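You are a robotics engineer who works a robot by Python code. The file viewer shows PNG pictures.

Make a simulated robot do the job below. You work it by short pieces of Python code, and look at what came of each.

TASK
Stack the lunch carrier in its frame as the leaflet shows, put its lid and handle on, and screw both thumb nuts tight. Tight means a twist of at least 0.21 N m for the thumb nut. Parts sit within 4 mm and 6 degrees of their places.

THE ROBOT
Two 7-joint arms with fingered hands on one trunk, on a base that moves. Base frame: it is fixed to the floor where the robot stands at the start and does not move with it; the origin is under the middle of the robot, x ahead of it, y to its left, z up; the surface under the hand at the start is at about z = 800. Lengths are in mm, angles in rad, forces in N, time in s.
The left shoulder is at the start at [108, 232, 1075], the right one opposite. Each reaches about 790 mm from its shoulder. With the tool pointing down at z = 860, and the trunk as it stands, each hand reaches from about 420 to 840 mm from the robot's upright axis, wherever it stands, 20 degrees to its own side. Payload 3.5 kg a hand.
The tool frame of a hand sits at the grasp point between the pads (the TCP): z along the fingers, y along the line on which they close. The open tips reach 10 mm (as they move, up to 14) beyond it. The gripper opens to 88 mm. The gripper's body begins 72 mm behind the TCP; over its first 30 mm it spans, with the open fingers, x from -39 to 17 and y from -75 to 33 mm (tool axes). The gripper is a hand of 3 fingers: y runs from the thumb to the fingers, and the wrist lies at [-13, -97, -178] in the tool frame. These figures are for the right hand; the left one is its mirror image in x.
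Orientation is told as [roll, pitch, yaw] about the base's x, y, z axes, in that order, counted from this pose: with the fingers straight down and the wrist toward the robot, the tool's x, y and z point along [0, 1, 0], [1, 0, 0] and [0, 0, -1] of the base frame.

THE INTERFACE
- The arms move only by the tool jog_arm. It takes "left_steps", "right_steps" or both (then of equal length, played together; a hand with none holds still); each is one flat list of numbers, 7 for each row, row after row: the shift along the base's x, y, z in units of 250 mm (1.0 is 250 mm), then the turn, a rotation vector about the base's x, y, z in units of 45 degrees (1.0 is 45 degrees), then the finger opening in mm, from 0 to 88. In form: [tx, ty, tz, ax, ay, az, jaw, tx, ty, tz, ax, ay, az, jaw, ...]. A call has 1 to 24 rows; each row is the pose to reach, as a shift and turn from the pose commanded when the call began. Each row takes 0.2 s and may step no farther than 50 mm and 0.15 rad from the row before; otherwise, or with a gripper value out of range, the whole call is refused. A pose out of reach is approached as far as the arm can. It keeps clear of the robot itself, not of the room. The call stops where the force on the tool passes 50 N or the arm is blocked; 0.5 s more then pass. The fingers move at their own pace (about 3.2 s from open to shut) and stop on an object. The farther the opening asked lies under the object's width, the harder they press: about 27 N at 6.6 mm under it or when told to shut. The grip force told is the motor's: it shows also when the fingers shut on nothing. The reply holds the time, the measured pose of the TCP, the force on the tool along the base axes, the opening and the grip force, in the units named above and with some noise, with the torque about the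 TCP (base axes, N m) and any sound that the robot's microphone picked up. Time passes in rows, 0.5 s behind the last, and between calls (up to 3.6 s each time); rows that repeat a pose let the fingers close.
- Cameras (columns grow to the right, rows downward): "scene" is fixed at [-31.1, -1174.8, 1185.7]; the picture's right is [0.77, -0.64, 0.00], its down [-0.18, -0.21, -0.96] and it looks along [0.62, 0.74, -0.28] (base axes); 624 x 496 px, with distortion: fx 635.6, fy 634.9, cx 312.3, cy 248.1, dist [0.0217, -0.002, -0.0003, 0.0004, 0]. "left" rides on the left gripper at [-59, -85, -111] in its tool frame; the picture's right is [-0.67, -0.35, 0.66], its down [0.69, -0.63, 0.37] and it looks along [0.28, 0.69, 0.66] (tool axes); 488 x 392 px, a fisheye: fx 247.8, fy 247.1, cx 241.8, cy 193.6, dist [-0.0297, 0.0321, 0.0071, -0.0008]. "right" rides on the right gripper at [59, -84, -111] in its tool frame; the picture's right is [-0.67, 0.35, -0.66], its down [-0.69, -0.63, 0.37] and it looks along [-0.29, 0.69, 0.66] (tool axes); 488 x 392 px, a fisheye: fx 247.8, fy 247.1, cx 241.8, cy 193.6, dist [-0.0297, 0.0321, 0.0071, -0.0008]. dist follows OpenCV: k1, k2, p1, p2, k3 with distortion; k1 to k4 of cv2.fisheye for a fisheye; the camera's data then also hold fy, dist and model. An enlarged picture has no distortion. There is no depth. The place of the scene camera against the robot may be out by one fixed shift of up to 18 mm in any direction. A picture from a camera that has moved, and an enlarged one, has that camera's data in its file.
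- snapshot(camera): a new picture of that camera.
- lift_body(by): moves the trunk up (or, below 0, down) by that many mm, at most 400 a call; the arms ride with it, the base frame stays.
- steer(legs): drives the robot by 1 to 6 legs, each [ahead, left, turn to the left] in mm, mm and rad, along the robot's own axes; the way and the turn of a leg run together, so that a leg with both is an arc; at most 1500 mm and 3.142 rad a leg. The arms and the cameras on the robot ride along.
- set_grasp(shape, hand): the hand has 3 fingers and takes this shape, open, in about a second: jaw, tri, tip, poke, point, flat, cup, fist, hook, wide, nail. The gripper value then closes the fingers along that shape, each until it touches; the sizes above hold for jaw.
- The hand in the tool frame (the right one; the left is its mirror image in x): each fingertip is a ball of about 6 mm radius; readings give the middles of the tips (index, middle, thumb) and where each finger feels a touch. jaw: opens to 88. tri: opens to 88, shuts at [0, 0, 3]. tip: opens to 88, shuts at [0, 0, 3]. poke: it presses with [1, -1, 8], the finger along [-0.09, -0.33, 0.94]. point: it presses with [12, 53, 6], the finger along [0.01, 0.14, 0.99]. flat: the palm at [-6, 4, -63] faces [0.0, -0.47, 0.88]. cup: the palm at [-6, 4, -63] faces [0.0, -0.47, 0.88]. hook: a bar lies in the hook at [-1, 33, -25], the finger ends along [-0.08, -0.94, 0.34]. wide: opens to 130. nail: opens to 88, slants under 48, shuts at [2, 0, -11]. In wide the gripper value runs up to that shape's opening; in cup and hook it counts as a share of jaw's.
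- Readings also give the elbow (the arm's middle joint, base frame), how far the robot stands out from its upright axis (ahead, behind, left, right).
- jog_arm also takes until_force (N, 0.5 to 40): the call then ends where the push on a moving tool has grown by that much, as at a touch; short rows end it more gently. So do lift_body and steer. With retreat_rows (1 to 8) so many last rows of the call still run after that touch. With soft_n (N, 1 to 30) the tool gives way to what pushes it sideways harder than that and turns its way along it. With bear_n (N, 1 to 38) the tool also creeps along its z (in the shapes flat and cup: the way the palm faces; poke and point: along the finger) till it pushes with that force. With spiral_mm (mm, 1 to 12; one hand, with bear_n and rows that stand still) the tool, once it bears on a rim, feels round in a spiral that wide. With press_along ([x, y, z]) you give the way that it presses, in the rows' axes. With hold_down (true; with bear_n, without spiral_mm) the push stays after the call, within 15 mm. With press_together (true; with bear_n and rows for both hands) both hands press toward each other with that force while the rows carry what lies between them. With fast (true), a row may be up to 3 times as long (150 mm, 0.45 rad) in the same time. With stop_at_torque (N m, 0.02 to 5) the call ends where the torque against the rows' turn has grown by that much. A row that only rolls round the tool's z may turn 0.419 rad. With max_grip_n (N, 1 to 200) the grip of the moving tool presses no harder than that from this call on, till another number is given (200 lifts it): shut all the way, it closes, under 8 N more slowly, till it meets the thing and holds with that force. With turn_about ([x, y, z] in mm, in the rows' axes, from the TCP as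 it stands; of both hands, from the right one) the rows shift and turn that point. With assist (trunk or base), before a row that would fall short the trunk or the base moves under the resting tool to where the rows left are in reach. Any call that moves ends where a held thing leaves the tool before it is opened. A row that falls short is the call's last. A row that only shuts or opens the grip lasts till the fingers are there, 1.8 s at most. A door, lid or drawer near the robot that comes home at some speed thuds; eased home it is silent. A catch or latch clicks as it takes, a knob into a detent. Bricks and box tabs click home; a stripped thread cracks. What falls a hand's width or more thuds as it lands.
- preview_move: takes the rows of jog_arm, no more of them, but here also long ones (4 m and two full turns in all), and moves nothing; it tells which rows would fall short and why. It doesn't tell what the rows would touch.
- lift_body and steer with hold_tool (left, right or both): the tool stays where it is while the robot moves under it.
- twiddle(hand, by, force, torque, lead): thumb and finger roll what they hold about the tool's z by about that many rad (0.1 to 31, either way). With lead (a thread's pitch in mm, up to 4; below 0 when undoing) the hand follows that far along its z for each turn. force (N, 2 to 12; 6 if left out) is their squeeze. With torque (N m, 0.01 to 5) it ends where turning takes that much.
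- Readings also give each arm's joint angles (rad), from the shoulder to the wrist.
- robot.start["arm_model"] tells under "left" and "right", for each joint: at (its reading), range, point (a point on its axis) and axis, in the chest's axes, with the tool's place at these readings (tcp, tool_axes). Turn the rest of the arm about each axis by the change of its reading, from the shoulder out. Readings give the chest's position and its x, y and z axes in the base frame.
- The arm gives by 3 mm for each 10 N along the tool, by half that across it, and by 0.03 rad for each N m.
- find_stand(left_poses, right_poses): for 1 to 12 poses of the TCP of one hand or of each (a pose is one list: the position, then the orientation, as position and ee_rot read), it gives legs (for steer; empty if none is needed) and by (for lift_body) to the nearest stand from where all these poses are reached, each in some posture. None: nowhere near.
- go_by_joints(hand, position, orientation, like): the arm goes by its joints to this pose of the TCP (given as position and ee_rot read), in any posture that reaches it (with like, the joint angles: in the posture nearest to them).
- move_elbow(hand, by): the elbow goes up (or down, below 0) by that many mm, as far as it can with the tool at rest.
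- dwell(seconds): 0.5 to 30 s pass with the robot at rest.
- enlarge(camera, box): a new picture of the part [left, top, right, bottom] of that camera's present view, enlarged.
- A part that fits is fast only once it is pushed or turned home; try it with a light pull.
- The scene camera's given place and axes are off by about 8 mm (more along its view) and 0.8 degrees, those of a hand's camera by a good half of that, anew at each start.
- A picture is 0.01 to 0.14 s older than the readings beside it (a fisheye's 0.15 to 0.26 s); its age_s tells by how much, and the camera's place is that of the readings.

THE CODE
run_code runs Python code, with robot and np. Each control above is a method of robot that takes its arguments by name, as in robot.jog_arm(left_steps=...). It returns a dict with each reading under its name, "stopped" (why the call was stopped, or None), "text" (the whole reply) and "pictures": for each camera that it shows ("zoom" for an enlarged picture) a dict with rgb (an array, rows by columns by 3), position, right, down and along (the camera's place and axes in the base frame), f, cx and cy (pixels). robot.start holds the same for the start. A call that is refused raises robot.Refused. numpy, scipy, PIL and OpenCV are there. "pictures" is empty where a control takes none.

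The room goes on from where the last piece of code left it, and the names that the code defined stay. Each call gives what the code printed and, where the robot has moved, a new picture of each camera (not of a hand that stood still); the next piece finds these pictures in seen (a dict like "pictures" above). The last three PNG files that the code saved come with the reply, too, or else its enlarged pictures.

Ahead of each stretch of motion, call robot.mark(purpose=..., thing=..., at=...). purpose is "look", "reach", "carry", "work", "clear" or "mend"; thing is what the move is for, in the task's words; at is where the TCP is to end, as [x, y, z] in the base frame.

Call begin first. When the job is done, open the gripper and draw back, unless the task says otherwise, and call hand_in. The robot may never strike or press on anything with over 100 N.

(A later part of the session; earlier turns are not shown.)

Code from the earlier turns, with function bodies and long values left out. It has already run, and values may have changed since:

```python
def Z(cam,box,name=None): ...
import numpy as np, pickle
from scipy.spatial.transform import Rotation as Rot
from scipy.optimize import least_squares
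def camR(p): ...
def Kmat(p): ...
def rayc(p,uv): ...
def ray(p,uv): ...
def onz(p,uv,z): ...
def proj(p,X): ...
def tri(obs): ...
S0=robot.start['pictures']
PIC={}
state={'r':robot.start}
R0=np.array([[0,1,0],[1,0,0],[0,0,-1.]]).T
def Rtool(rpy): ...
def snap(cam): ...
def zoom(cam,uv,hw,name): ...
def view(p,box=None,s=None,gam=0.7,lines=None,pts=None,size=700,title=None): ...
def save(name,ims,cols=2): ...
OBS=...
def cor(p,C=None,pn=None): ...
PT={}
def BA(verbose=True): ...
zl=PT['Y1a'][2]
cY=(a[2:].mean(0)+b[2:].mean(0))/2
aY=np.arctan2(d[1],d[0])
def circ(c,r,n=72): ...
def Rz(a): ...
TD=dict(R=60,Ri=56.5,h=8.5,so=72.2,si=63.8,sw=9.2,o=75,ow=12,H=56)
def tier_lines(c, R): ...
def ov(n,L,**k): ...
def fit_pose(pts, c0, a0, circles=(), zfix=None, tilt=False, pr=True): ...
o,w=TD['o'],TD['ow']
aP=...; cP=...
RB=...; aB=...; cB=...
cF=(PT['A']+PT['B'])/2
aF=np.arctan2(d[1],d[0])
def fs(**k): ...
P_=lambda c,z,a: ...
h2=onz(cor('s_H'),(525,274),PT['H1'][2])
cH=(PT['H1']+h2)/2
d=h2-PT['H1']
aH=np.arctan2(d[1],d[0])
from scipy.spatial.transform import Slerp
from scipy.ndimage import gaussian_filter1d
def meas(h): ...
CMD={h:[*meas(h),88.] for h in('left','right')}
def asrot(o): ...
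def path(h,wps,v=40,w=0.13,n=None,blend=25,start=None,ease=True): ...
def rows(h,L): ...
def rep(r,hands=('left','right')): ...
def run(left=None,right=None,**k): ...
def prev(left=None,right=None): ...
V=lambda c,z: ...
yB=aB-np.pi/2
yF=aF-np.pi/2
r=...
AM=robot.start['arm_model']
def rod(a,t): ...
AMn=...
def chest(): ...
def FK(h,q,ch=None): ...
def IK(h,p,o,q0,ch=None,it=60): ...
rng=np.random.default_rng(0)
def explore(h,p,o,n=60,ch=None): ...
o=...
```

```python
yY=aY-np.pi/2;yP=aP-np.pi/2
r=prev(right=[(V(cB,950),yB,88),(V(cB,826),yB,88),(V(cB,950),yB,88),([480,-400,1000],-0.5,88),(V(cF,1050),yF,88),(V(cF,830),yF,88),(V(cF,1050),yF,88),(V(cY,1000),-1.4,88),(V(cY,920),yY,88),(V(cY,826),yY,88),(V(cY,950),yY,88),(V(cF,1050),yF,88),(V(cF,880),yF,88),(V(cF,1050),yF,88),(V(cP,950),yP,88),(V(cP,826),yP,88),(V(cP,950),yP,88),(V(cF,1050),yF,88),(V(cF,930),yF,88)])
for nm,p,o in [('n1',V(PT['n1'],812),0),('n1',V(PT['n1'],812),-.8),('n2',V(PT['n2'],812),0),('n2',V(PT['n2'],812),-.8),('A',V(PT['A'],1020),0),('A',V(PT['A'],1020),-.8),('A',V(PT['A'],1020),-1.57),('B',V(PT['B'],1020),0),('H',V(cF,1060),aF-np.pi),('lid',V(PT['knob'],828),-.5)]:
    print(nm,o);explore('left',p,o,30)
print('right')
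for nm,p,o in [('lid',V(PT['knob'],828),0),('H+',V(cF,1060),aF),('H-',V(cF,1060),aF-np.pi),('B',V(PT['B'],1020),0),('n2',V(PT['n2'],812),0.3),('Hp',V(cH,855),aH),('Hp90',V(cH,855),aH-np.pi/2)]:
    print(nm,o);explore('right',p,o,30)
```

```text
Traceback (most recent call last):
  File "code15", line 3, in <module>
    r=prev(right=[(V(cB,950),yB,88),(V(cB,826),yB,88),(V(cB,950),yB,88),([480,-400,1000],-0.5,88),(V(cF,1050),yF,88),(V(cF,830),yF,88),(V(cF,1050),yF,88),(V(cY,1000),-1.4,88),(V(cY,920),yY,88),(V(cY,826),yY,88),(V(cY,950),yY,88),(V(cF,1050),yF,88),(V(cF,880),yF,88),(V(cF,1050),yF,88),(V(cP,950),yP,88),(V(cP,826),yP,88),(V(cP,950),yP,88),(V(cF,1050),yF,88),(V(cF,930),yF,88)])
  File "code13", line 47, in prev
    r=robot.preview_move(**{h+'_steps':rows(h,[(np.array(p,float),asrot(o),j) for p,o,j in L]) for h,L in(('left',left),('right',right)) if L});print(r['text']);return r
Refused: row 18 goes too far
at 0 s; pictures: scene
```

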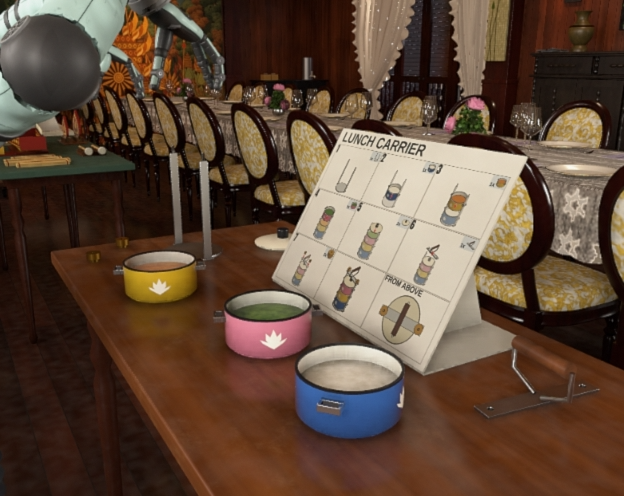

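```python
r=prev(right=[(V(cB,950),yB,88),(V(cB,826),yB,88),(V(cB,950),yB,88),([480,-400,1000],-0.5,88),(V(cF,1050),yF,88),(V(cF,830),yF,88),(V(cF,1050),yF,88),(V(cY,1000),-1.4,88),(V(cY,920),yY,88),(V(cY,826),yY,88),(V(cY,950),yY,88),(V(cF,1050),yF,88),(V(cF,880),yF,88),(V(cF,1050),yF,88),(V(cP,950),yP,88),(V(cP,826),yP,88)])
for nm,p,o in [('n1',V(PT['n1'],812),0),('n1',V(PT['n1'],812),-.8),('n2',V(PT['n2'],812),0),('n2',V(PT['n2'],812),-.8),('A',V(PT['A'],1020),0),('A',V(PT['A'],1020),-.8),('A',V(PT['A'],1020),-1.57),('B',V(PT['B'],1020),0),('H',V(cF,1060),aF-np.pi),('lid',V(PT['knob'],828),-.5)]:
    print(nm,o);explore('left',p,o,30)
print('right')
for nm,p,o in [('lid',V(PT['knob'],828),0),('H+',V(cF,1060),aF),('H-',V(cF,1060),aF-np.pi),('B',V(PT['B'],1020),0),('n2',V(PT['n2'],812),0.3),('Hp',V(cH,855),aH),('Hp90',V(cH,855),aH-np.pi/2)]:
    print(nm,o);explore('right',p,o,30)
```

```text
every row is in reach
right fingertips at the last pose, as now bent (base frame): [[443.0, -553.0, 827.0], [430.0, -547.0, 826.0], [488.0, -465.0, 828.0]]
n1 0
   margin 0.48 [ 0.93  0.5  -0.61  2.04  1.14 -2.27  1.78] elbow [312.62 327.87 855.57] wr [425.85 100.48 989.8 ]
   margin 0.30 [ 2.17  0.8  -2.12  2.05 -2.56  1.11 -1.4 ] elbow [ 381.48  308.43 1183.09] wr [425.92 100.54 989.84]
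   margin 0.01 [ 0.67 -0.4   0.01  2.02  1.92  2.13  2.37] elbow [206.52 104.13 804.29] wr [425.82 100.5  989.85]
   margin 0.00 [ 1.04  0.64 -0.76  2.04  2.86  2.15 -2.75] elbow [332.36 355.04 894.76] wr [425.88 100.56 989.8 ]
n1 -0.8
code14:24: RuntimeWarning: divide by zero encountered in scalar divide
  q=np.clip(q+dq*min(1,.4/np.abs(dq).max()),rg[:,0],rg[:,1])
   margin 0.55 [ 0.9   0.65 -0.5   1.96  1.38 -1.69  0.7 ] elbow [303.68 373.61 872.9 ] wr [464.27 166.07 989.85]
   margin 0.40 [ 1.7   1.09 -1.62  1.99 -2.25  0.77 -2.61] elbow [ 354.56  411.04 1092.36] wr [464.37 166.16 989.81]
   margin 0.01 [ 0.82 -0.39  0.34  1.96  2.17  2.46  1.38] elbow [240.33 106.1  820.18] wr [464.3  166.12 989.81]
   margin 0.00 [ 0.99  0.8  -0.67  1.97 -2.63  1.51  3.  ] elbow [315.89 399.3  911.43] wr [464.36 166.16 989.79]
n2 0
   margin 0.13 [ 0.5  -0.27 -0.47  2.19  0.42 -2.44  1.24] elbow [169.7  136.13 777.09] wr [337.82  41.11 989.8 ]
   margin 0.10 [ 1.06  0.47 -0.92  2.22  2.39  2.65 -2.9 ] elbow [336.69 303.84 873.37] wr [337.81  41.2  989.8 ]
   margin 0.05 [ 1.91  0.7  -1.74  2.24 -2.81  1.72 -1.55] elbow [ 403.97  291.82 1113.73] wr [337.86  41.2  989.84]
   margin 0.01 [ 2.8   0.03 -2.55  2.2   0.86 -0.57 -3.  ] elbow [ 271.96   59.99 1268.82] wr [337.82  41.2  989.8 ]
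n2 -0.8
   margin 0.28 [ 1.    0.69 -0.8   2.23  1.27 -1.73  1.14] elbow [320.92 370.92 891.41] wr [376.27 106.73 989.8 ]
   margin 0.23 [ 1.74  0.96 -1.64  2.25 -2.63  1.04 -2.22] elbow [ 376.46  376.47 1088.85] wr [376.35 106.79 989.82]
   margin 0.03 [ 0.52 -0.37 -0.13  2.21  2.13  2.5   1.62] elbow [172.44 113.7  787.45] wr [376.27 106.76 989.8 ]
   margin 0.00 [ 2.55  0.45 -2.56  2.22  2.86  0.55 -0.52] elbow [ 344.31  189.75 1263.03] wr [376.37 106.76 989.85]
A 0
   margin 0.68 [ 2.29  0.75 -1.71  1.46  1.9  -1.38  1.65] elbow [ 369.26  276.85 1223.9 ] wr [ 524.84   36.74 1197.79]
   margin 0.65 [ 2.31  0.74 -1.75  1.46 -1.99  1.35 -2.26] elbow [ 366.55  274.54 1229.34] wr [ 524.83   36.85 1197.84]
   margin 0.24 [ 1.51 -0.14  0.13  1.44  1.78  2.62  2.31] elbow [369.13 112.96 968.67] wr [ 524.84   36.79 1197.78]
A -0.8
   margin 0.35 [ 1.5   0.05  0.15  1.37  1.39 -2.51  0.74] elbow [390.42 164.62 976.99] wr [ 563.33  102.33 1197.81]
   margin 0.25 [ 1.6   0.56 -0.55  1.37 -2.61  1.88  2.68] elbow [ 407.22  284.46 1039.56] wr [ 563.32  102.42 1197.78]
   margin 0.24 [ 1.55 -0.13  0.4   1.37  2.15  2.62  1.6 ] elbow [375.72 118.2  980.76] wr [ 563.3   102.37 1197.79]
   margin 0.07 [ 2.59 -0.33  2.38  1.38 -0.86 -1.6  -0.8 ] elbow [ 289.54   15.84 1189.4 ] wr [ 563.38  102.35 1197.84]
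A -1.57
   margin 0.66 [ 1.74  0.5  -0.6   0.92 -2.2   1.99  1.7 ] elbow [ 411.96  255.39 1075.14] wr [ 634.27  120.94 1197.79]
   margin 0.60 [ 1.67  0.35 -0.25  0.92  2.07 -2.26  0.  ] elbow [ 411.99  225.57 1048.95] wr [ 634.28  120.87 1197.83]
   margin 0.22 [ 2.39  0.57 -2.34  0.93 -2.64 -1.36 -0.95] elbow [ 370.1   229.69 1229.32] wr [ 634.11  120.86 1197.75]
   margin 0.18 [ 1.97  0.68 -1.27  0.93  2.68 -1.6  -0.41] elbow [ 401.14  278.81 1140.86] wr [ 634.27  120.87 1197.83]
   margin 0.06 [ 2.02 -0.21  1.41  0.93  1.34  2.81  0.39] elbow [ 370.22   79.74 1092.23] wr [ 634.22  120.91 1197.81]
B 0
   margin 0.72 [ 2.2   0.31 -1.43  1.05  1.85 -1.65  1.74] elbow [ 384.07  155.32 1176.21] wr [ 513.33 -100.34 1197.79]
   margin 0.64 [ 2.24  0.32 -1.5   1.05 -2.2   1.6  -2.36] elbow [ 380.29  154.36 1185.46] wr [ 513.14 -100.08 1197.71]
   margin 0.05 [ 1.73 -0.35  0.17  1.03  1.92  2.26  2.82] elbow [ 340.07   43.57 1019.57] wr [ 513.38 -100.24 1197.96]
   margin 0.00 [ 1.82  0.05 -0.58  1.03  2.82  2.23 -3.  ] elbow [ 391.16  121.59 1062.17] wr [ 513.33 -100.27 1197.79]
H -1.6545526120127572
   margin 0.51 [ 2.24  0.41 -1.79  0.55 -0.88  1.66  1.53] elbow [ 386.25  182.42 1186.72] wr [ 636.57   51.   1237.78]
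   margin 0.28 [ 2.15 -0.12  1.44  0.55  1.7   2.45  0.86] elbow [ 371.32   93.52 1135.89] wr [ 636.56   51.   1237.79]
   margin 0.25 [ 2.33  0.37 -2.19  0.55 -2.62 -1.64 -0.73] elbow [ 377.28  169.7  1201.6 ] wr [ 636.42   51.04 1237.74]
   margin 0.00 [ 2.12  0.41 -1.34  0.55  2.86 -1.76 -0.46] elbow [ 394.9   188.   1164.85] wr [ 636.62   50.93 1237.81]
lid -0.5
right
lid 0
H+ 1.487040041577036
   margin 0.65 [ 1.73  0.5  -0.4   0.98  2.21 -2.19  0.1 ] elbow [ 411.75 -256.7  1076.85] wr [ 620.37 -142.14 1237.76]
   margin 0.42 [ 1.85  0.67 -0.85  0.99  2.44 -1.85 -0.1 ] elbow [ 403.6  -288.36 1118.75] wr [ 620.37 -142.11 1237.73]
   margin 0.38 [ 1.73  0.49 -0.39  0.98 -2.48  2.2   1.69] elbow [ 411.85 -255.69 1076.02] wr [ 620.38 -142.13 1237.72]
   margin 0.25 [ 2.33 -0.15  1.98  0.99  1.07  2.47  0.53] elbow [ 350.55  -72.56 1167.83] wr [ 620.39 -142.12 1237.74]
   margin 0.04 [ 2.52  0.01  2.52  0.98 -0.9  -2.04 -1.02] elbow [ 337.49  -94.71 1222.42] wr [ 620.43 -142.1  1237.75]
H- -1.6545526120127572
B 0
   margin 0.84 [ 1.76  0.93 -0.98  1.67  1.75 -1.92  1.69] elbow [ 379.34 -364.44 1110.6 ] wr [ 513.25 -125.68 1197.74]
   margin 0.68 [ 2.27  1.03 -1.73  1.68 -2.05  1.34 -2.32] elbow [ 342.36 -355.2  1222.99] wr [ 513.28 -125.68 1197.75]
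   margin 0.17 [ 1.45  0.54 -0.36  1.66  2.7   2.6   2.82] elbow [ 397.93 -296.73  997.8 ] wr [ 513.27 -125.68 1197.74]
   margin 0.04 [ 2.76 -0.34  2.52  1.66 -1.34 -1.08 -0.4 ] elbow [ 254.52   -2.22 1216.27] wr [ 513.27 -125.66 1197.75]
n2 0.3
   margin 0.39 [ 0.73 -0.01 -0.63  2.11  0.89 -2.47  1.49] elbow [ 244.47 -193.14  790.85] wr [345.8  -12.28 989.74]
   margin 0.07 [ 1.88  0.62 -1.68  2.14 -2.79  1.54 -1.75] elbow [ 409.04 -270.08 1099.64] wr [345.82 -12.27 989.75]
   margin 0.04 [ 2.81 -0.03 -2.52  2.11  0.55 -0.49 -2.97] elbow [ 264.12  -45.18 1263.21] wr [345.82 -12.28 989.75]
Hp -0.3041630319918014
Hp90 -1.874959358786698
at 0 s; pictures: scene
```

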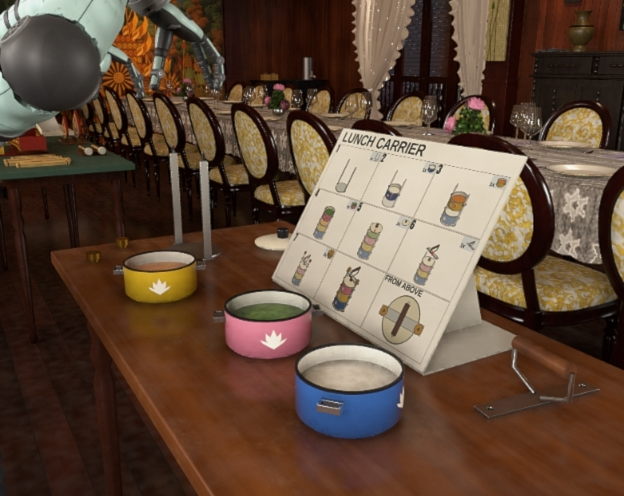

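```python
robot.mark(purpose='reach',thing='blue tier',at=[float(cB[0]),float(cB[1]),829])
r=robot.set_grasp(shape='wide',hand='right');print(r['text']);state['r']=r
CMD['right'][2]=130.
LR=path('right',[(V(cB,960),yB,130),(V(cB,885),yB,130)])
LL=path('left',[([560,190,1060],-0.8,88)],n=len(LR))
r=run(left=LL,right=LR);print(r['text'])
```

```text
time_s: 0.9
left_position: [541.9, 86.1, 1113.2]
left_ee_rot: [0.001, 0.002, 0.002]
left_ft_force: [0.6, -1.2, 0.5]
left_ft_torque: [0.0, -0.01, 0.0]
left_finger_gap: 87.9
left_grasp_force: 0.1
left_shape: jaw
left_fingertips: [[-4.8, 49.4, 2.9], [9.2, 50.2, 2.8], [0.6, -49.7, 0.6]]
left_joint angles: [2.077, 0.986, -1.066, 1.761, 2.11, -2.094, 1.927]
left_elbow: [354.9, 357.3, 1193.4]
right_position: [470.6, -303.8, 1145.3]
right_ee_rot: [0.001, 0.0, 0.0]
right_ft_force: [-0.1, 0.1, -0.4]
right_ft_torque: [0.04, -0.02, 0.02]
right_finger_gap: 127.1
right_grasp_force: 0.0
right_shape: wide
right_fingertips: [[5.5, 69.9, -10.8], [-8.2, 70.2, -9.7], [0.2, -70.8, -13.5]]
right_joint angles: [1.901, 1.686, -0.859, 1.963, -2.119, 1.997, -3.009]
right_elbow: [206.6, -500.1, 1177.7]
trunk travel left (down, up): [-144.0, 310.0]
robot x, y, heading: [-1.8, -2.8, 0.007]
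stands out: [605.0, 235.0, 420.0, 567.0]
chest position: [51.1, -0.1, 1060.0]
chest axes: [[0.9671, 0.0002, -0.2545], [0.0, 1.0, 0.0008], [0.2545, -0.0008, 0.9671]]
t 5.2 stopped: None
  left [558.6, 190.9, 1059.5] [0.001, -0.003, -0.801] F [-0.1, 0.0, 0.6] T [-0.03, 0.02, 0.01] gap 87.9 grip 0.2 elbow [327.5, 444.4, 1081.9] cmd [ 560.  190. 1060.]
  right [419.2, -718.3, 886.8] [0.0, 0.005, -1.051] F [-0.2, 0.2, 0.4] T [-0.02, -0.01, 0.03] gap 130.0 grip 0.2 elbow [109.9, -521.9, 1158.2] cmd [ 419.5  -718.04  885.  ]
   left joints allow a turn about the tool's z of : [0.873, -2.269]
   right joints allow a turn about the tool's z of : [1.745, -0.349]
time_s: 5.2
left_position: [558.6, 190.9, 1059.5]
left_ee_rot: [0.001, -0.003, -0.801]
left_ft_force: [-0.1, 0.0, 0.6]
left_ft_torque: [-0.03, 0.02, 0.01]
left_finger_gap: 87.9
left_grasp_force: 0.2
left_shape: jaw
left_fingertips: [[-4.8, 49.4, 2.9], [9.2, 50.2, 2.8], [0.6, -49.7, 0.6]]
left_joint angles: [1.491, 1.168, -0.543, 1.717, 2.175, -1.806, 0.66]
left_elbow: [327.5, 444.4, 1081.9]
right_position: [419.2, -718.3, 886.8]
right_ee_rot: [0.0, 0.005, -1.051]
right_ft_force: [-0.2, 0.2, 0.4]
right_ft_torque: [-0.02, -0.01, 0.03]
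right_finger_gap: 130.0
right_grasp_force: 0.2
right_shape: wide
right_fingertips: [[5.3, 70.2, -12.0], [-8.5, 71.1, -10.3], [0.2, -70.8, -13.5]]
right_joint angles: [1.395, 2.039, -1.607, 1.468, -1.963, 0.915, -2.349]
right_elbow: [109.9, -521.9, 1158.2]
left joints allow a turn about the tool's z of: [0.873, -2.269]
right joints allow a turn about the tool's z of: [1.745, -0.349]
trunk travel left (down, up): [-144.0, 310.0]
robot x, y, heading: [-1.8, -2.8, 0.007]
stands out: [614.0, 235.0, 518.0, 797.0]
chest position: [48.6, -0.8, 1061.2]
chest axes: [[0.9675, 0.0002, -0.2529], [0.0, 1.0, 0.0009], [0.2529, -0.0009, 0.9675]]
at 5 s; pictures: scene, right, left
```

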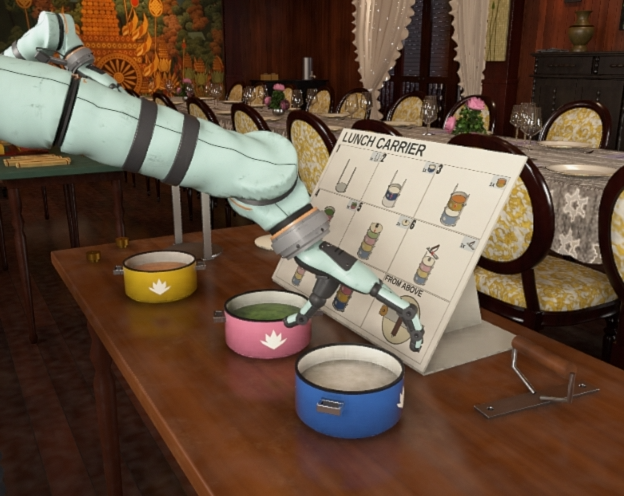

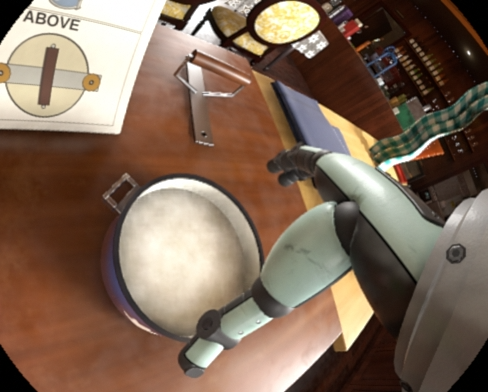

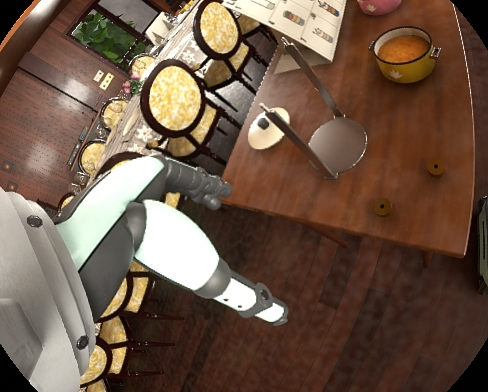

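```python
def full(cam,name):
    p=dict(snap(cam));p['cam']=cam;p['t']=state['r']['time_s'];PIC[name]=p;return p
def zat(cam,X,hw,name,base=None):
    b=PIC[base] if base else full(cam,'_tmp')
    return zoom(cam,proj(cor(b),X)[0],hw,name)
def look(cam,tag,names,hw=20,half=100,size=400):
    full(cam,tag);out=[]
    for k in names:
        n=tag+'_'+k;zat(cam,PT[k],hw,n,tag);u=proj(cor(n),PT[k])[0];print(n,u)
        out.append(view(n,box=[u[0]-half,u[1]-half,u[0]+half,u[1]+half],size=size,pts=u))
    return out
PT['H2']=h2;PT['B2a']=cB+RB@[o,-w,0];PT['B2b']=cB+RB@[o,w,0]
save('a.png',look('right','r1',['Lbr','Li2','H1','H2','B2a','B2b']),3)
save('b.png',look('left','l1',['A','B','n1','n2','knob','tB1','Lbl']),4)
zoom('scene',(355,320),70,'s1_hand');save('c.png',view('s1_hand',size=1100))
```

```text
r1_Lbr [262.21 256.23]
r1_Li2 [269.09 260.05]
r1_H1 [247.09 246.22]
r1_H2 [257.92 261.73]
r1_B2a [249.42 237.84]
r1_B2b [253.99 237.21]
l1_A [239.68 254.06]
l1_B [229.06 258.16]
l1_n1 [228.2  240.61]
l1_n2 [216.97 257.6 ]
l1_knob [242.9  253.56]
l1_tB1 [226.33 258.51]
l1_Lbl [227.86 265.2 ]
at 5 s; pictures: a.png, b.png, c.png
```

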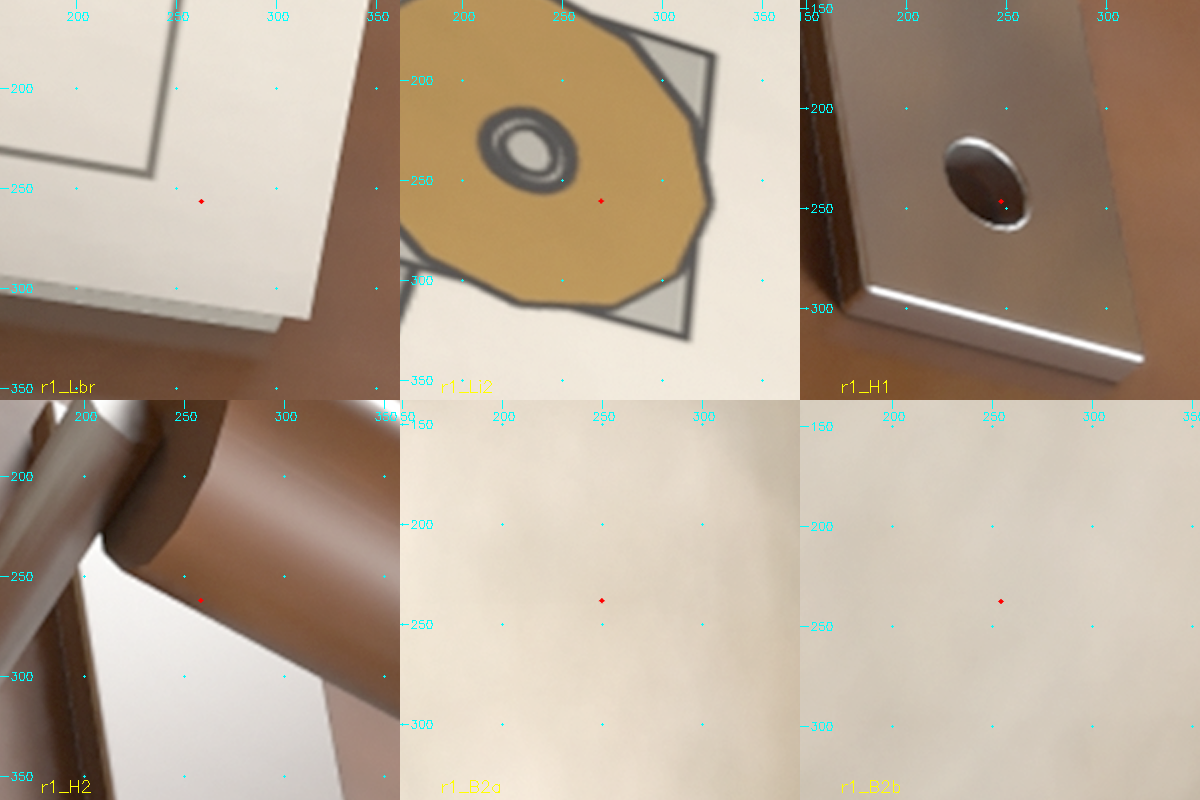

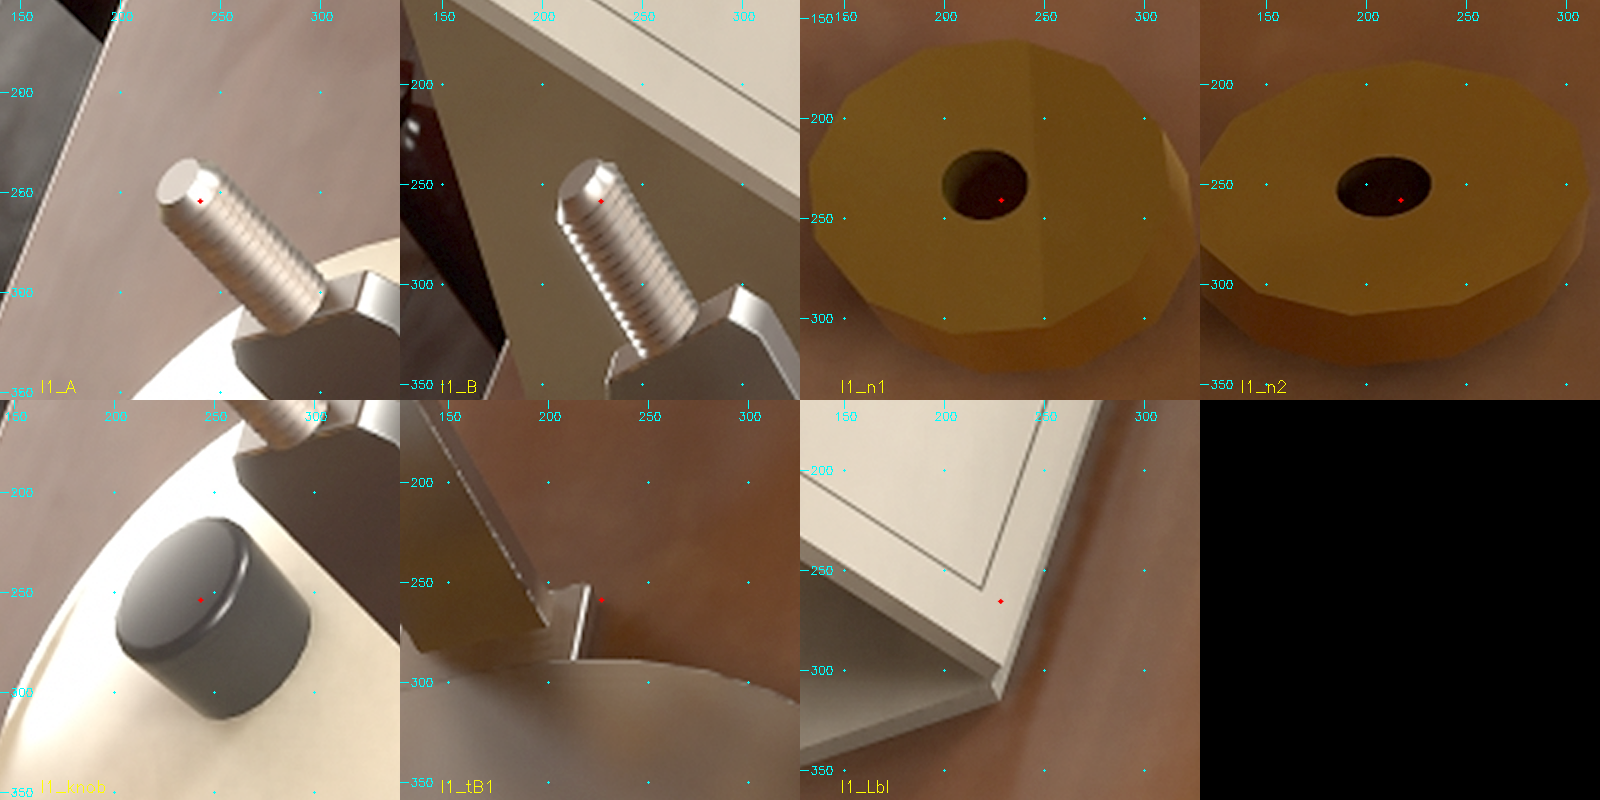

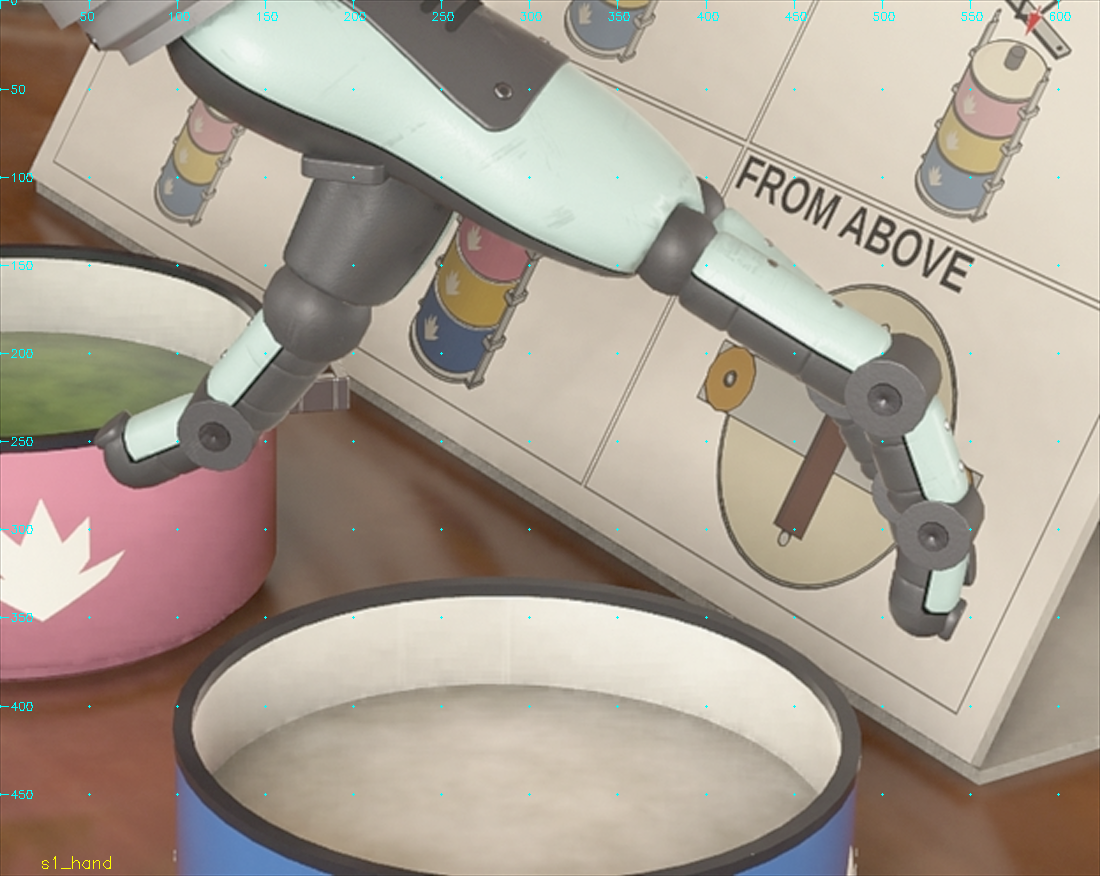

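```python
def add(k,n,uv): OBS.setdefault(k,[]).append((n,uv))
add('Lbr','r1_Lbr',(237,244));add('Li2','r1_Li2',(233,234.5));add('H1','r1_H1',(240.5,238))
for k,uv in dict(A=(228.5,244.5),B=(218.5,249),n1=(220.5,233),n2=(209,251),knob=(232,245.5),tB1=(220,251.5),Lbl=(218.5,259)).items(): add(k,'l1_'+k,uv)
BA()
zoom('right',(122,193),26,'r1_lug')
PIC['S0']=dict(S0['scene'],cam='scene',t=0)
def toolpts(h,X,r=None):
    r=r or state['r'];return np.array(X,float)@Rtool(r[h+'_ee_rot']).T+r[h+'_position']
tp=toolpts('right',state['r']['right_fingertips'])
tp0=toolpts('right',robot.start['right_fingertips'],robot.start)
save('a.png',[view('S0',box=[110,0,240,110],pts=proj(cor('S0'),tp0)),view('s1_hand',pts=proj(cor('s1_hand'),tp))]);save('b.png',view('r1_lug',s=1.5))
```

```text
scene [1.06 7.3  6.31] [-0.01  0.96  0.13] sd [2.39 2.3  1.85] [0.08 0.1  0.08]
left [ 2.23 -2.19 -3.75] [-0.26  0.49 -0.37] sd [1.43 1.07 1.54] [0.11 0.11 0.1 ]
right [-1.11 -5.31  3.03] [ 0.11  0.12 -0.02] sd [1.52 1.17 1.4 ] [0.08 0.11 0.08]
A [ 621.77   22.96 1012.66] sd [0.62 0.62 2.  ] res [0.15 0.04 0.14 0.17]
B [ 610.75 -112.98 1012.65] sd [0.71 0.6  2.  ] res [0.23 0.07 0.12 0.03]
n1 [522.87  85.75 816.36] sd [0.64 0.62 2.04] res [0.17 0.18 0.13]
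n2 [435.5   26.6  816.36] sd [0.66 0.67 2.04] res [0.22 0.15 0.08]
knob [ 794.01 -123.79  833.91] sd [0.91 0.69 2.1 ] res [0.16 0.52 0.24 0.67]
Lbl [ 631.98 -308.74  810.21] sd [0.88 0.64 2.04] res [0.17 0.02 0.06]
Ltl [ 761.3  -332.88 1038.64] sd [1.17 0.77 2.05] res [0.03 0.02]
Lbr [ 557.24 -706.03  810.23] sd [0.93 0.94 2.04] res [0.16 0.23 0.04]
Li1 [ 595.24 -606.44  843.33] sd [1.01 0.9  2.04] res [0.08 0.1 ]
Li2 [ 581.44 -680.57  843.34] sd [1.01 0.89 2.04] res [0.05 0.32 0.06]
H1 [ 542.88 -820.17  803.09] sd [0.96 1.2  2.04] res [0.03 0.15 0.04]
tB1 [ 599.43 -115.69  802.04] sd [0.72 0.63 2.05] res [0.44 0.52 1.52 0.24]
tB2 [ 622.24 -118.72  801.98] sd [0.88 0.83 2.05] res [0.28 0.37]
Y1a [ 379.81 -196.24  845.82] sd [0.76 0.61 2.02] res [0.02 0.01]
Y2a [ 509.92 -271.26  845.81] sd [0.82 0.64 2.02] res [0.21 0.08]
cost 18.244609401084627
at 5 s; pictures: a.png, b.png
```

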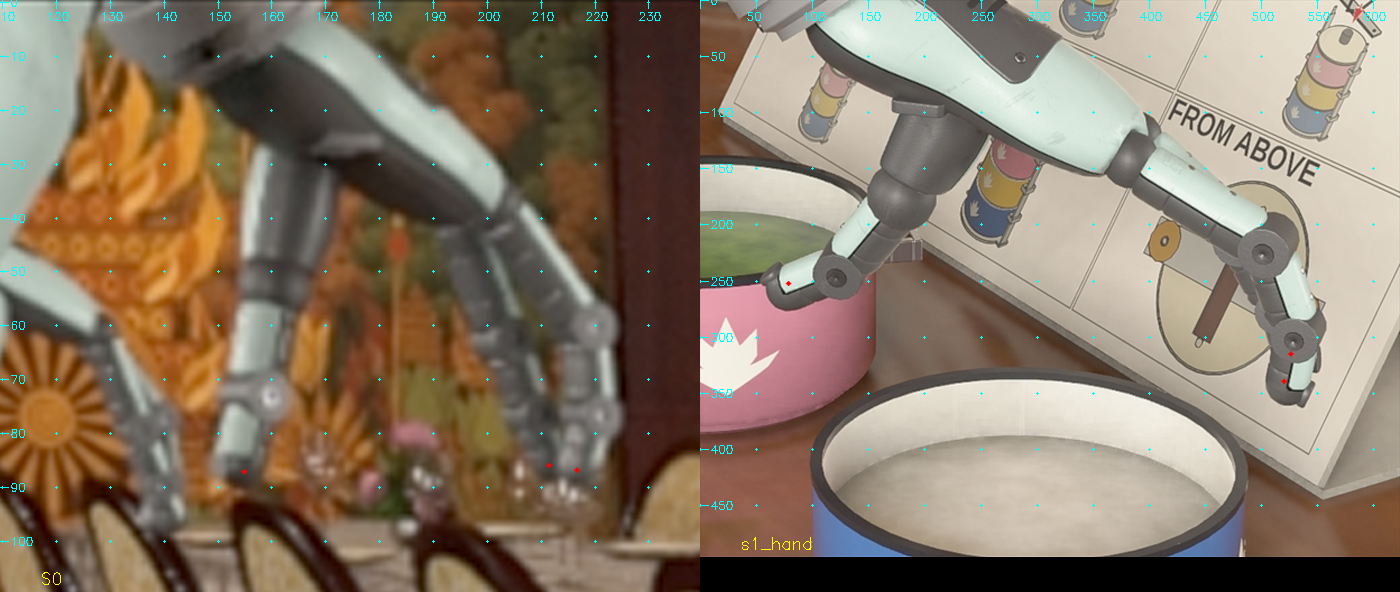

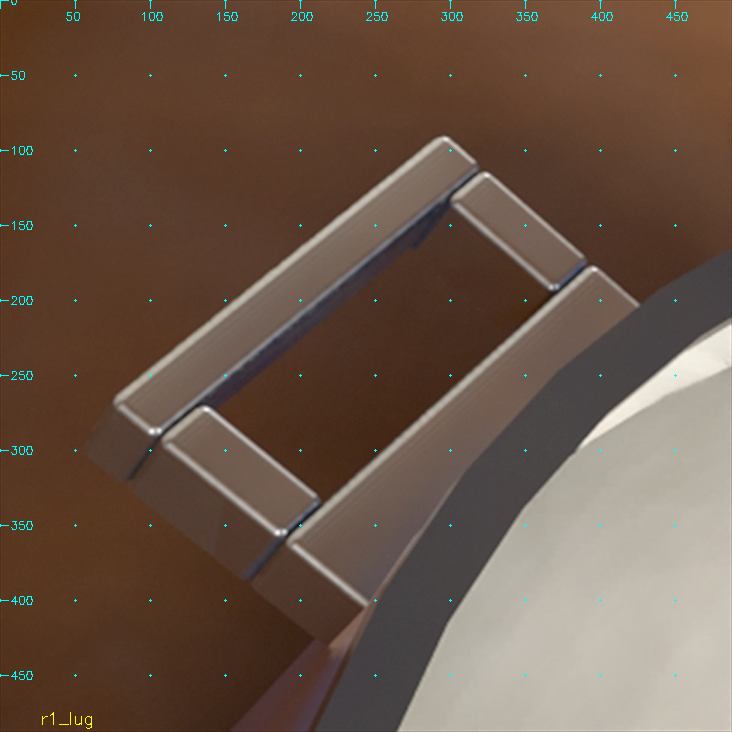

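```python
k=136.4/137.5
TD.update(R=60.5*k,Ri=57*k,h=10*k,so=72.2,si=64.2,sw=9.7,o=75.4*k,ow=12.3*k,H=54*k)
LO,LW=TD['o'],TD['ow'];zl=PT['Y1a'][2]
cB,RB,aB=fit_pose([('s_Bl',(-LO,LW,0),(153,320)),('s_Bl',(-LO,-LW,0),(264,339)),('r0_Bl',(LO,LW,0),(218,200)),('r0_Bl',(LO,-LW,0),(268,186)),('r1_lug',(LO,-LW,0),(296,90)),('r1_lug',(LO,LW,0),(74,268))],[420,-715,zl],.5,circles=[('s_Bl',TD['R'],TD['h'],[(47,137),(574,139),(300,19)])])
cP,RP,aP=fit_pose([('s_P',(-LO,-LW,0),(31,226)),('s_P',(LO,-LW,0),(595,188)),('r0_P',(-LO,-LW,0),(133,371))],[460,-510,zl],-.4,zfix=zl)
cY,RY,aY=fit_pose([('r0_Y1',(-LO,LW,0),(201,190)),('r0_Y1',(-LO,-LW,0),(235,305)),('r0_Y2',(LO,LW,0),(274,169)),('r0_Y2',(LO,-LW,0),(317,283))],cY,aY,zfix=zl)
q=onz(cor('r1_lug'),[(136,269),(299,132),(369,196),(215,334)],cB[2]);print((q-cB)@RB)
cF=(PT['A']+PT['B'])/2;d=PT['A']-PT['B'];aF=np.arctan2(d[1],d[0]);print(cF,np.degrees(aF),np.linalg.norm(d))
L=tier_lines(cB,aB)+[circ(cB+[0,0,-10],56.5)]
save('a.png',[ov('s_Bl',L),ov('r1',L)])
```

```text
fit [ 421.86 -715.74  846.48] yaw,tilts [29.85  0.   -0.01] rms 0.35 max 0.96
fit [ 466.25 -507.23  845.86] yaw,tilts [-29.95   0.     0.  ] rms 0.33 max 0.55
fit [ 450.89 -223.11  845.83] yaw,tilts [-29.96  -0.    -0.  ] rms 0.12 max 0.22
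[[71.99  9.56 -0.01]
 [72.01 -9.42 -0.01]
 [64.05 -9.14 -0.01]
 [64.17  9.63 -0.01]]
[ 616.26  -45.01 1012.65] 85.36616132778242 136.39132347772357
at 5 s; pictures: a.png
```

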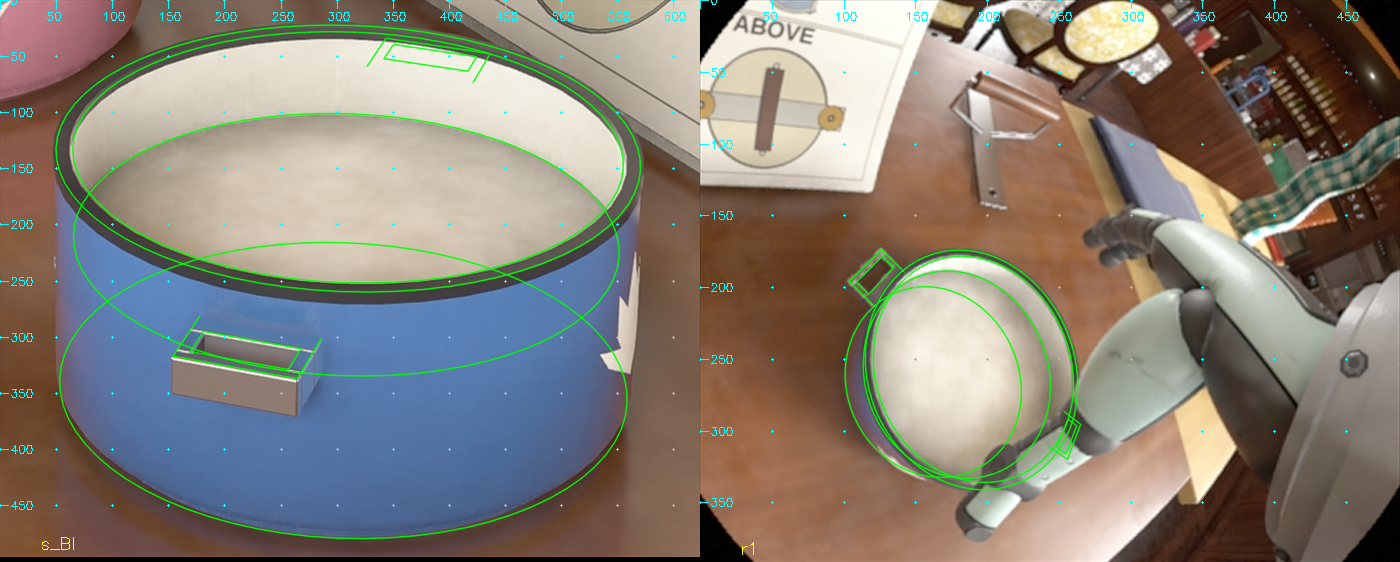

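```python
yB=aB-np.pi/2;yF=aF-np.pi/2;yY=aY-np.pi/2;yP=aP-np.pi/2
def fwd(y): return np.array([np.cos(y),np.sin(y),0])
PIT=-0.035
gB=V(cB,847)-1.0*fwd(yB)
robot.mark(purpose='reach',thing='blue tier',at=gB.tolist())
L=path('right',[(V(gB,868),[0,PIT,yB],76)],n=7);L=[(p,r_,76.) for p,r_,j in L]
r=run(right=L);print(r['right_fingertips'])
zoom('scene',(352,340),62,'s2_hand')
tp=toolpts('right',state['r']['right_fingertips']);print(tp)
save('a.png',view('s2_hand',size=1200,pts=proj(cor('s2_hand'),tp)))
```

```text
t 7.0 stopped: None
  right [420.6, -714.7, 871.4] [-0.003, -0.033, -1.051] F [0.4, -0.2, -0.1] T [0.01, 0.04, 0.02] gap 75.6 grip 0.1 elbow [112.7, -523.5, 1155.0] cmd [ 421.36 -714.87  868.  ]
   right joints allow a turn about the tool's z of : [1.745, -0.349]
[[5.1, 41.7, 4.1], [-8.7, 43.2, 2.8], [0.6, -44.1, 3.2]]
[[ 445.78 -748.46  868.66]
 [ 434.53 -756.58  870.05]
 [ 399.27 -676.24  866.74]]
at 7 s; pictures: scene, right, a.png
```

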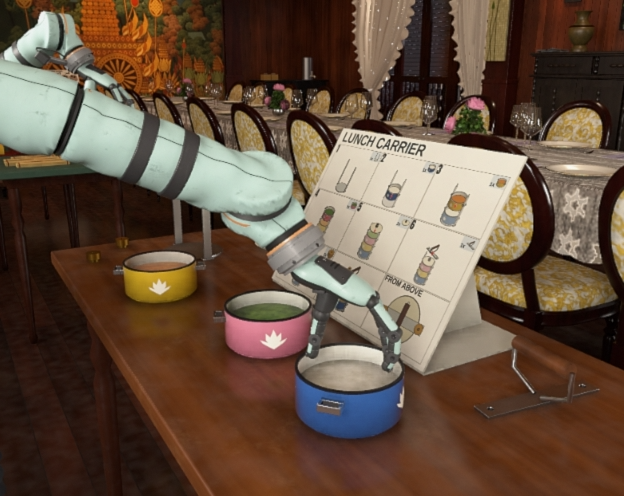

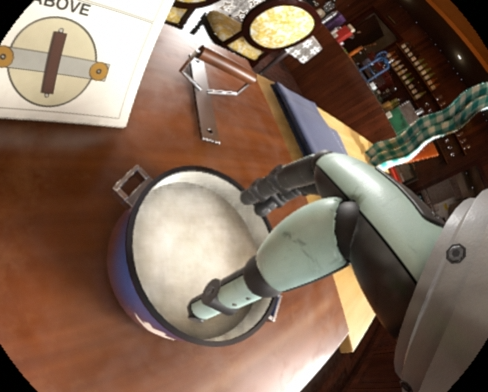

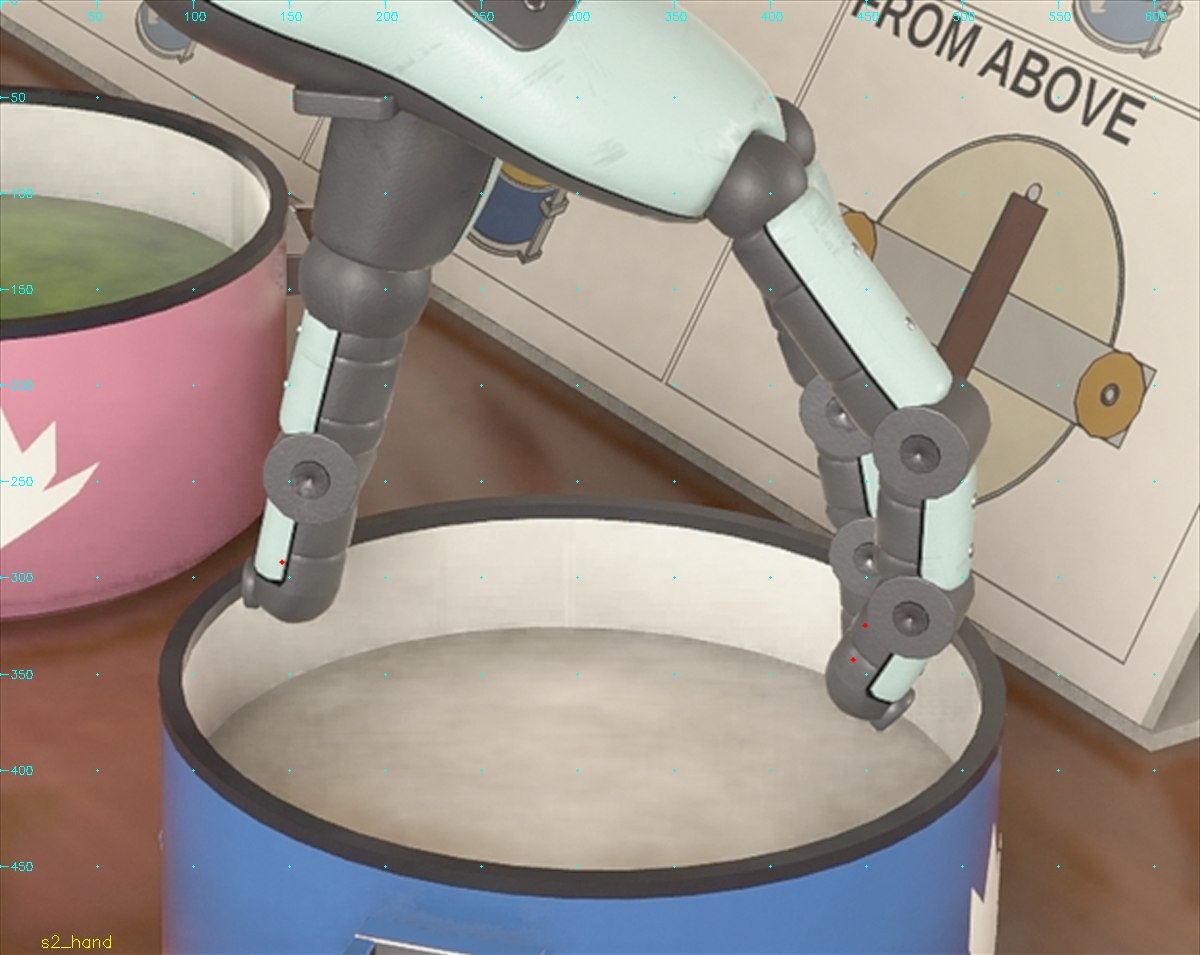

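```python
s_=robot.snapshot(camera='right');print(s_.keys())
def now(h):
    # settled tool pose from the hand camera's stated place
    p=snap(h);p0=S0[h];Rt0=Rtool(robot.start[h+'_ee_rot'])
    Rc=Rt0.T@camR(p0);tc=Rt0.T@(p0['position']-np.array(robot.start[h+'_position']))
    Rt=camR(p)@Rc.T;return p['position']-Rt@tc,Rot.from_matrix(Rt@R0.T)
p_,r_=now('right');print(p_,r_.as_euler('xyz').tolist())
def side(y): return np.array([-np.sin(y),np.cos(y),0])
gB=V(cB,846.3)-2.5*fwd(yB)+5*side(yB)
robot.mark(purpose='reach',thing='blue tier',at=gB.tolist())
L=path('right',[(V(gB,860),[0,-0.015,yB],76),(gB,None,76)],v=6,blend=3)
r=run(right=L,until_force=3)
if not r['stopped']:
    r=run(right=[(CMD['right'][0],CMD['right'][1],90.)]);print(r['text'])
zoom('scene',(352,360),62,'s3_hand');save('a.png',ov('s3_hand',tier_lines(cB,aB),size=1200))
```

```text
dict_keys(['stopped', 'text', 'taken', 'pictures'])
[ 420.54 -715.83  869.1 ] [-0.004816295822972938, -0.03379571293516004, -1.0533097127316418]
t 8.5 stopped: None
  right [424.0, -711.4, 849.0] [-0.004, -0.012, -1.052] F [-0.3, 0.9, 1.4] T [0.01, 0.02, 0.02] gap 77.5 grip 0.0 elbow [122.9, -525.5, 1147.9] cmd [ 424.95 -711.08  846.3 ]
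   right joints allow a turn about the tool's z of : [1.745, -0.349]
t 10.8 stopped: None
  right [423.4, -711.8, 849.3] [-0.003, -0.017, -1.048] F [-0.3, 0.1, 1.2] T [-0.26, -0.14, 0.01] gap 83.8 grip 0.0 elbow [122.9, -525.5, 1147.9] cmd [ 424.95 -711.08  846.3 ]
   left_mean force : [-0.15, 0.06, 0.15]
   right_mean force : [-0.24, 0.39, 0.1]
   right_touch : [None, [-10.2, 58.5, -6.9], [2.6, -53.9, 6.6]]
   right joints allow a turn about the tool's z of : [1.745, -0.349]
time_s: 10.8
left_position: [559.0, 190.8, 1059.3]
left_ee_rot: [0.001, -0.003, -0.801]
left_ft_force: [0.2, 0.0, -0.5]
left_mean force: [-0.15, 0.06, 0.15]
left_ft_torque: [0.04, -0.01, 0.0]
left_finger_gap: 87.9
left_grasp_force: 0.1
left_shape: jaw
left_fingertips: [[-4.8, 49.4, 2.9], [9.2, 50.2, 2.8], [0.6, -49.7, 0.6]]
left_joint angles: [1.492, 1.168, -0.543, 1.717, 2.175, -1.806, 0.66]
left_elbow: [327.5, 444.4, 1081.9]
right_position: [423.4, -711.8, 849.3]
right_ee_rot: [-0.003, -0.017, -1.048]
right_ft_force: [-0.3, 0.1, 1.2]
right_mean force: [-0.24, 0.39, 0.1]
right_ft_torque: [-0.26, -0.14, 0.01]
right_finger_gap: 83.8
right_grasp_force: 0.0
right_shape: wide
right_fingertips: [[4.8, 50.2, 2.2], [-9.7, 47.8, 3.9], [-0.2, -46.1, 1.6]]
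right_touch: [-, [-10.2, 58.5, -6.9], [2.6, -53.9, 6.6]]
right_joint angles: [1.332, 1.991, -1.649, 1.501, -2.056, 0.808, -2.149]
right_elbow: [122.9, -525.5, 1147.9]
right joints allow a turn about the tool's z of: [1.745, -0.349]
trunk travel left (down, up): [-144.0, 310.0]
robot x, y, heading: [-1.8, -2.8, 0.007]
stands out: [615.0, 235.0, 518.0, 774.0]
chest position: [48.8, -0.8, 1061.2]
chest axes: [[0.9674, 0.0002, -0.2532], [0.0, 1.0, 0.0009], [0.2532, -0.0009, 0.9674]]
at 11 s; pictures: scene, right, a.png
```

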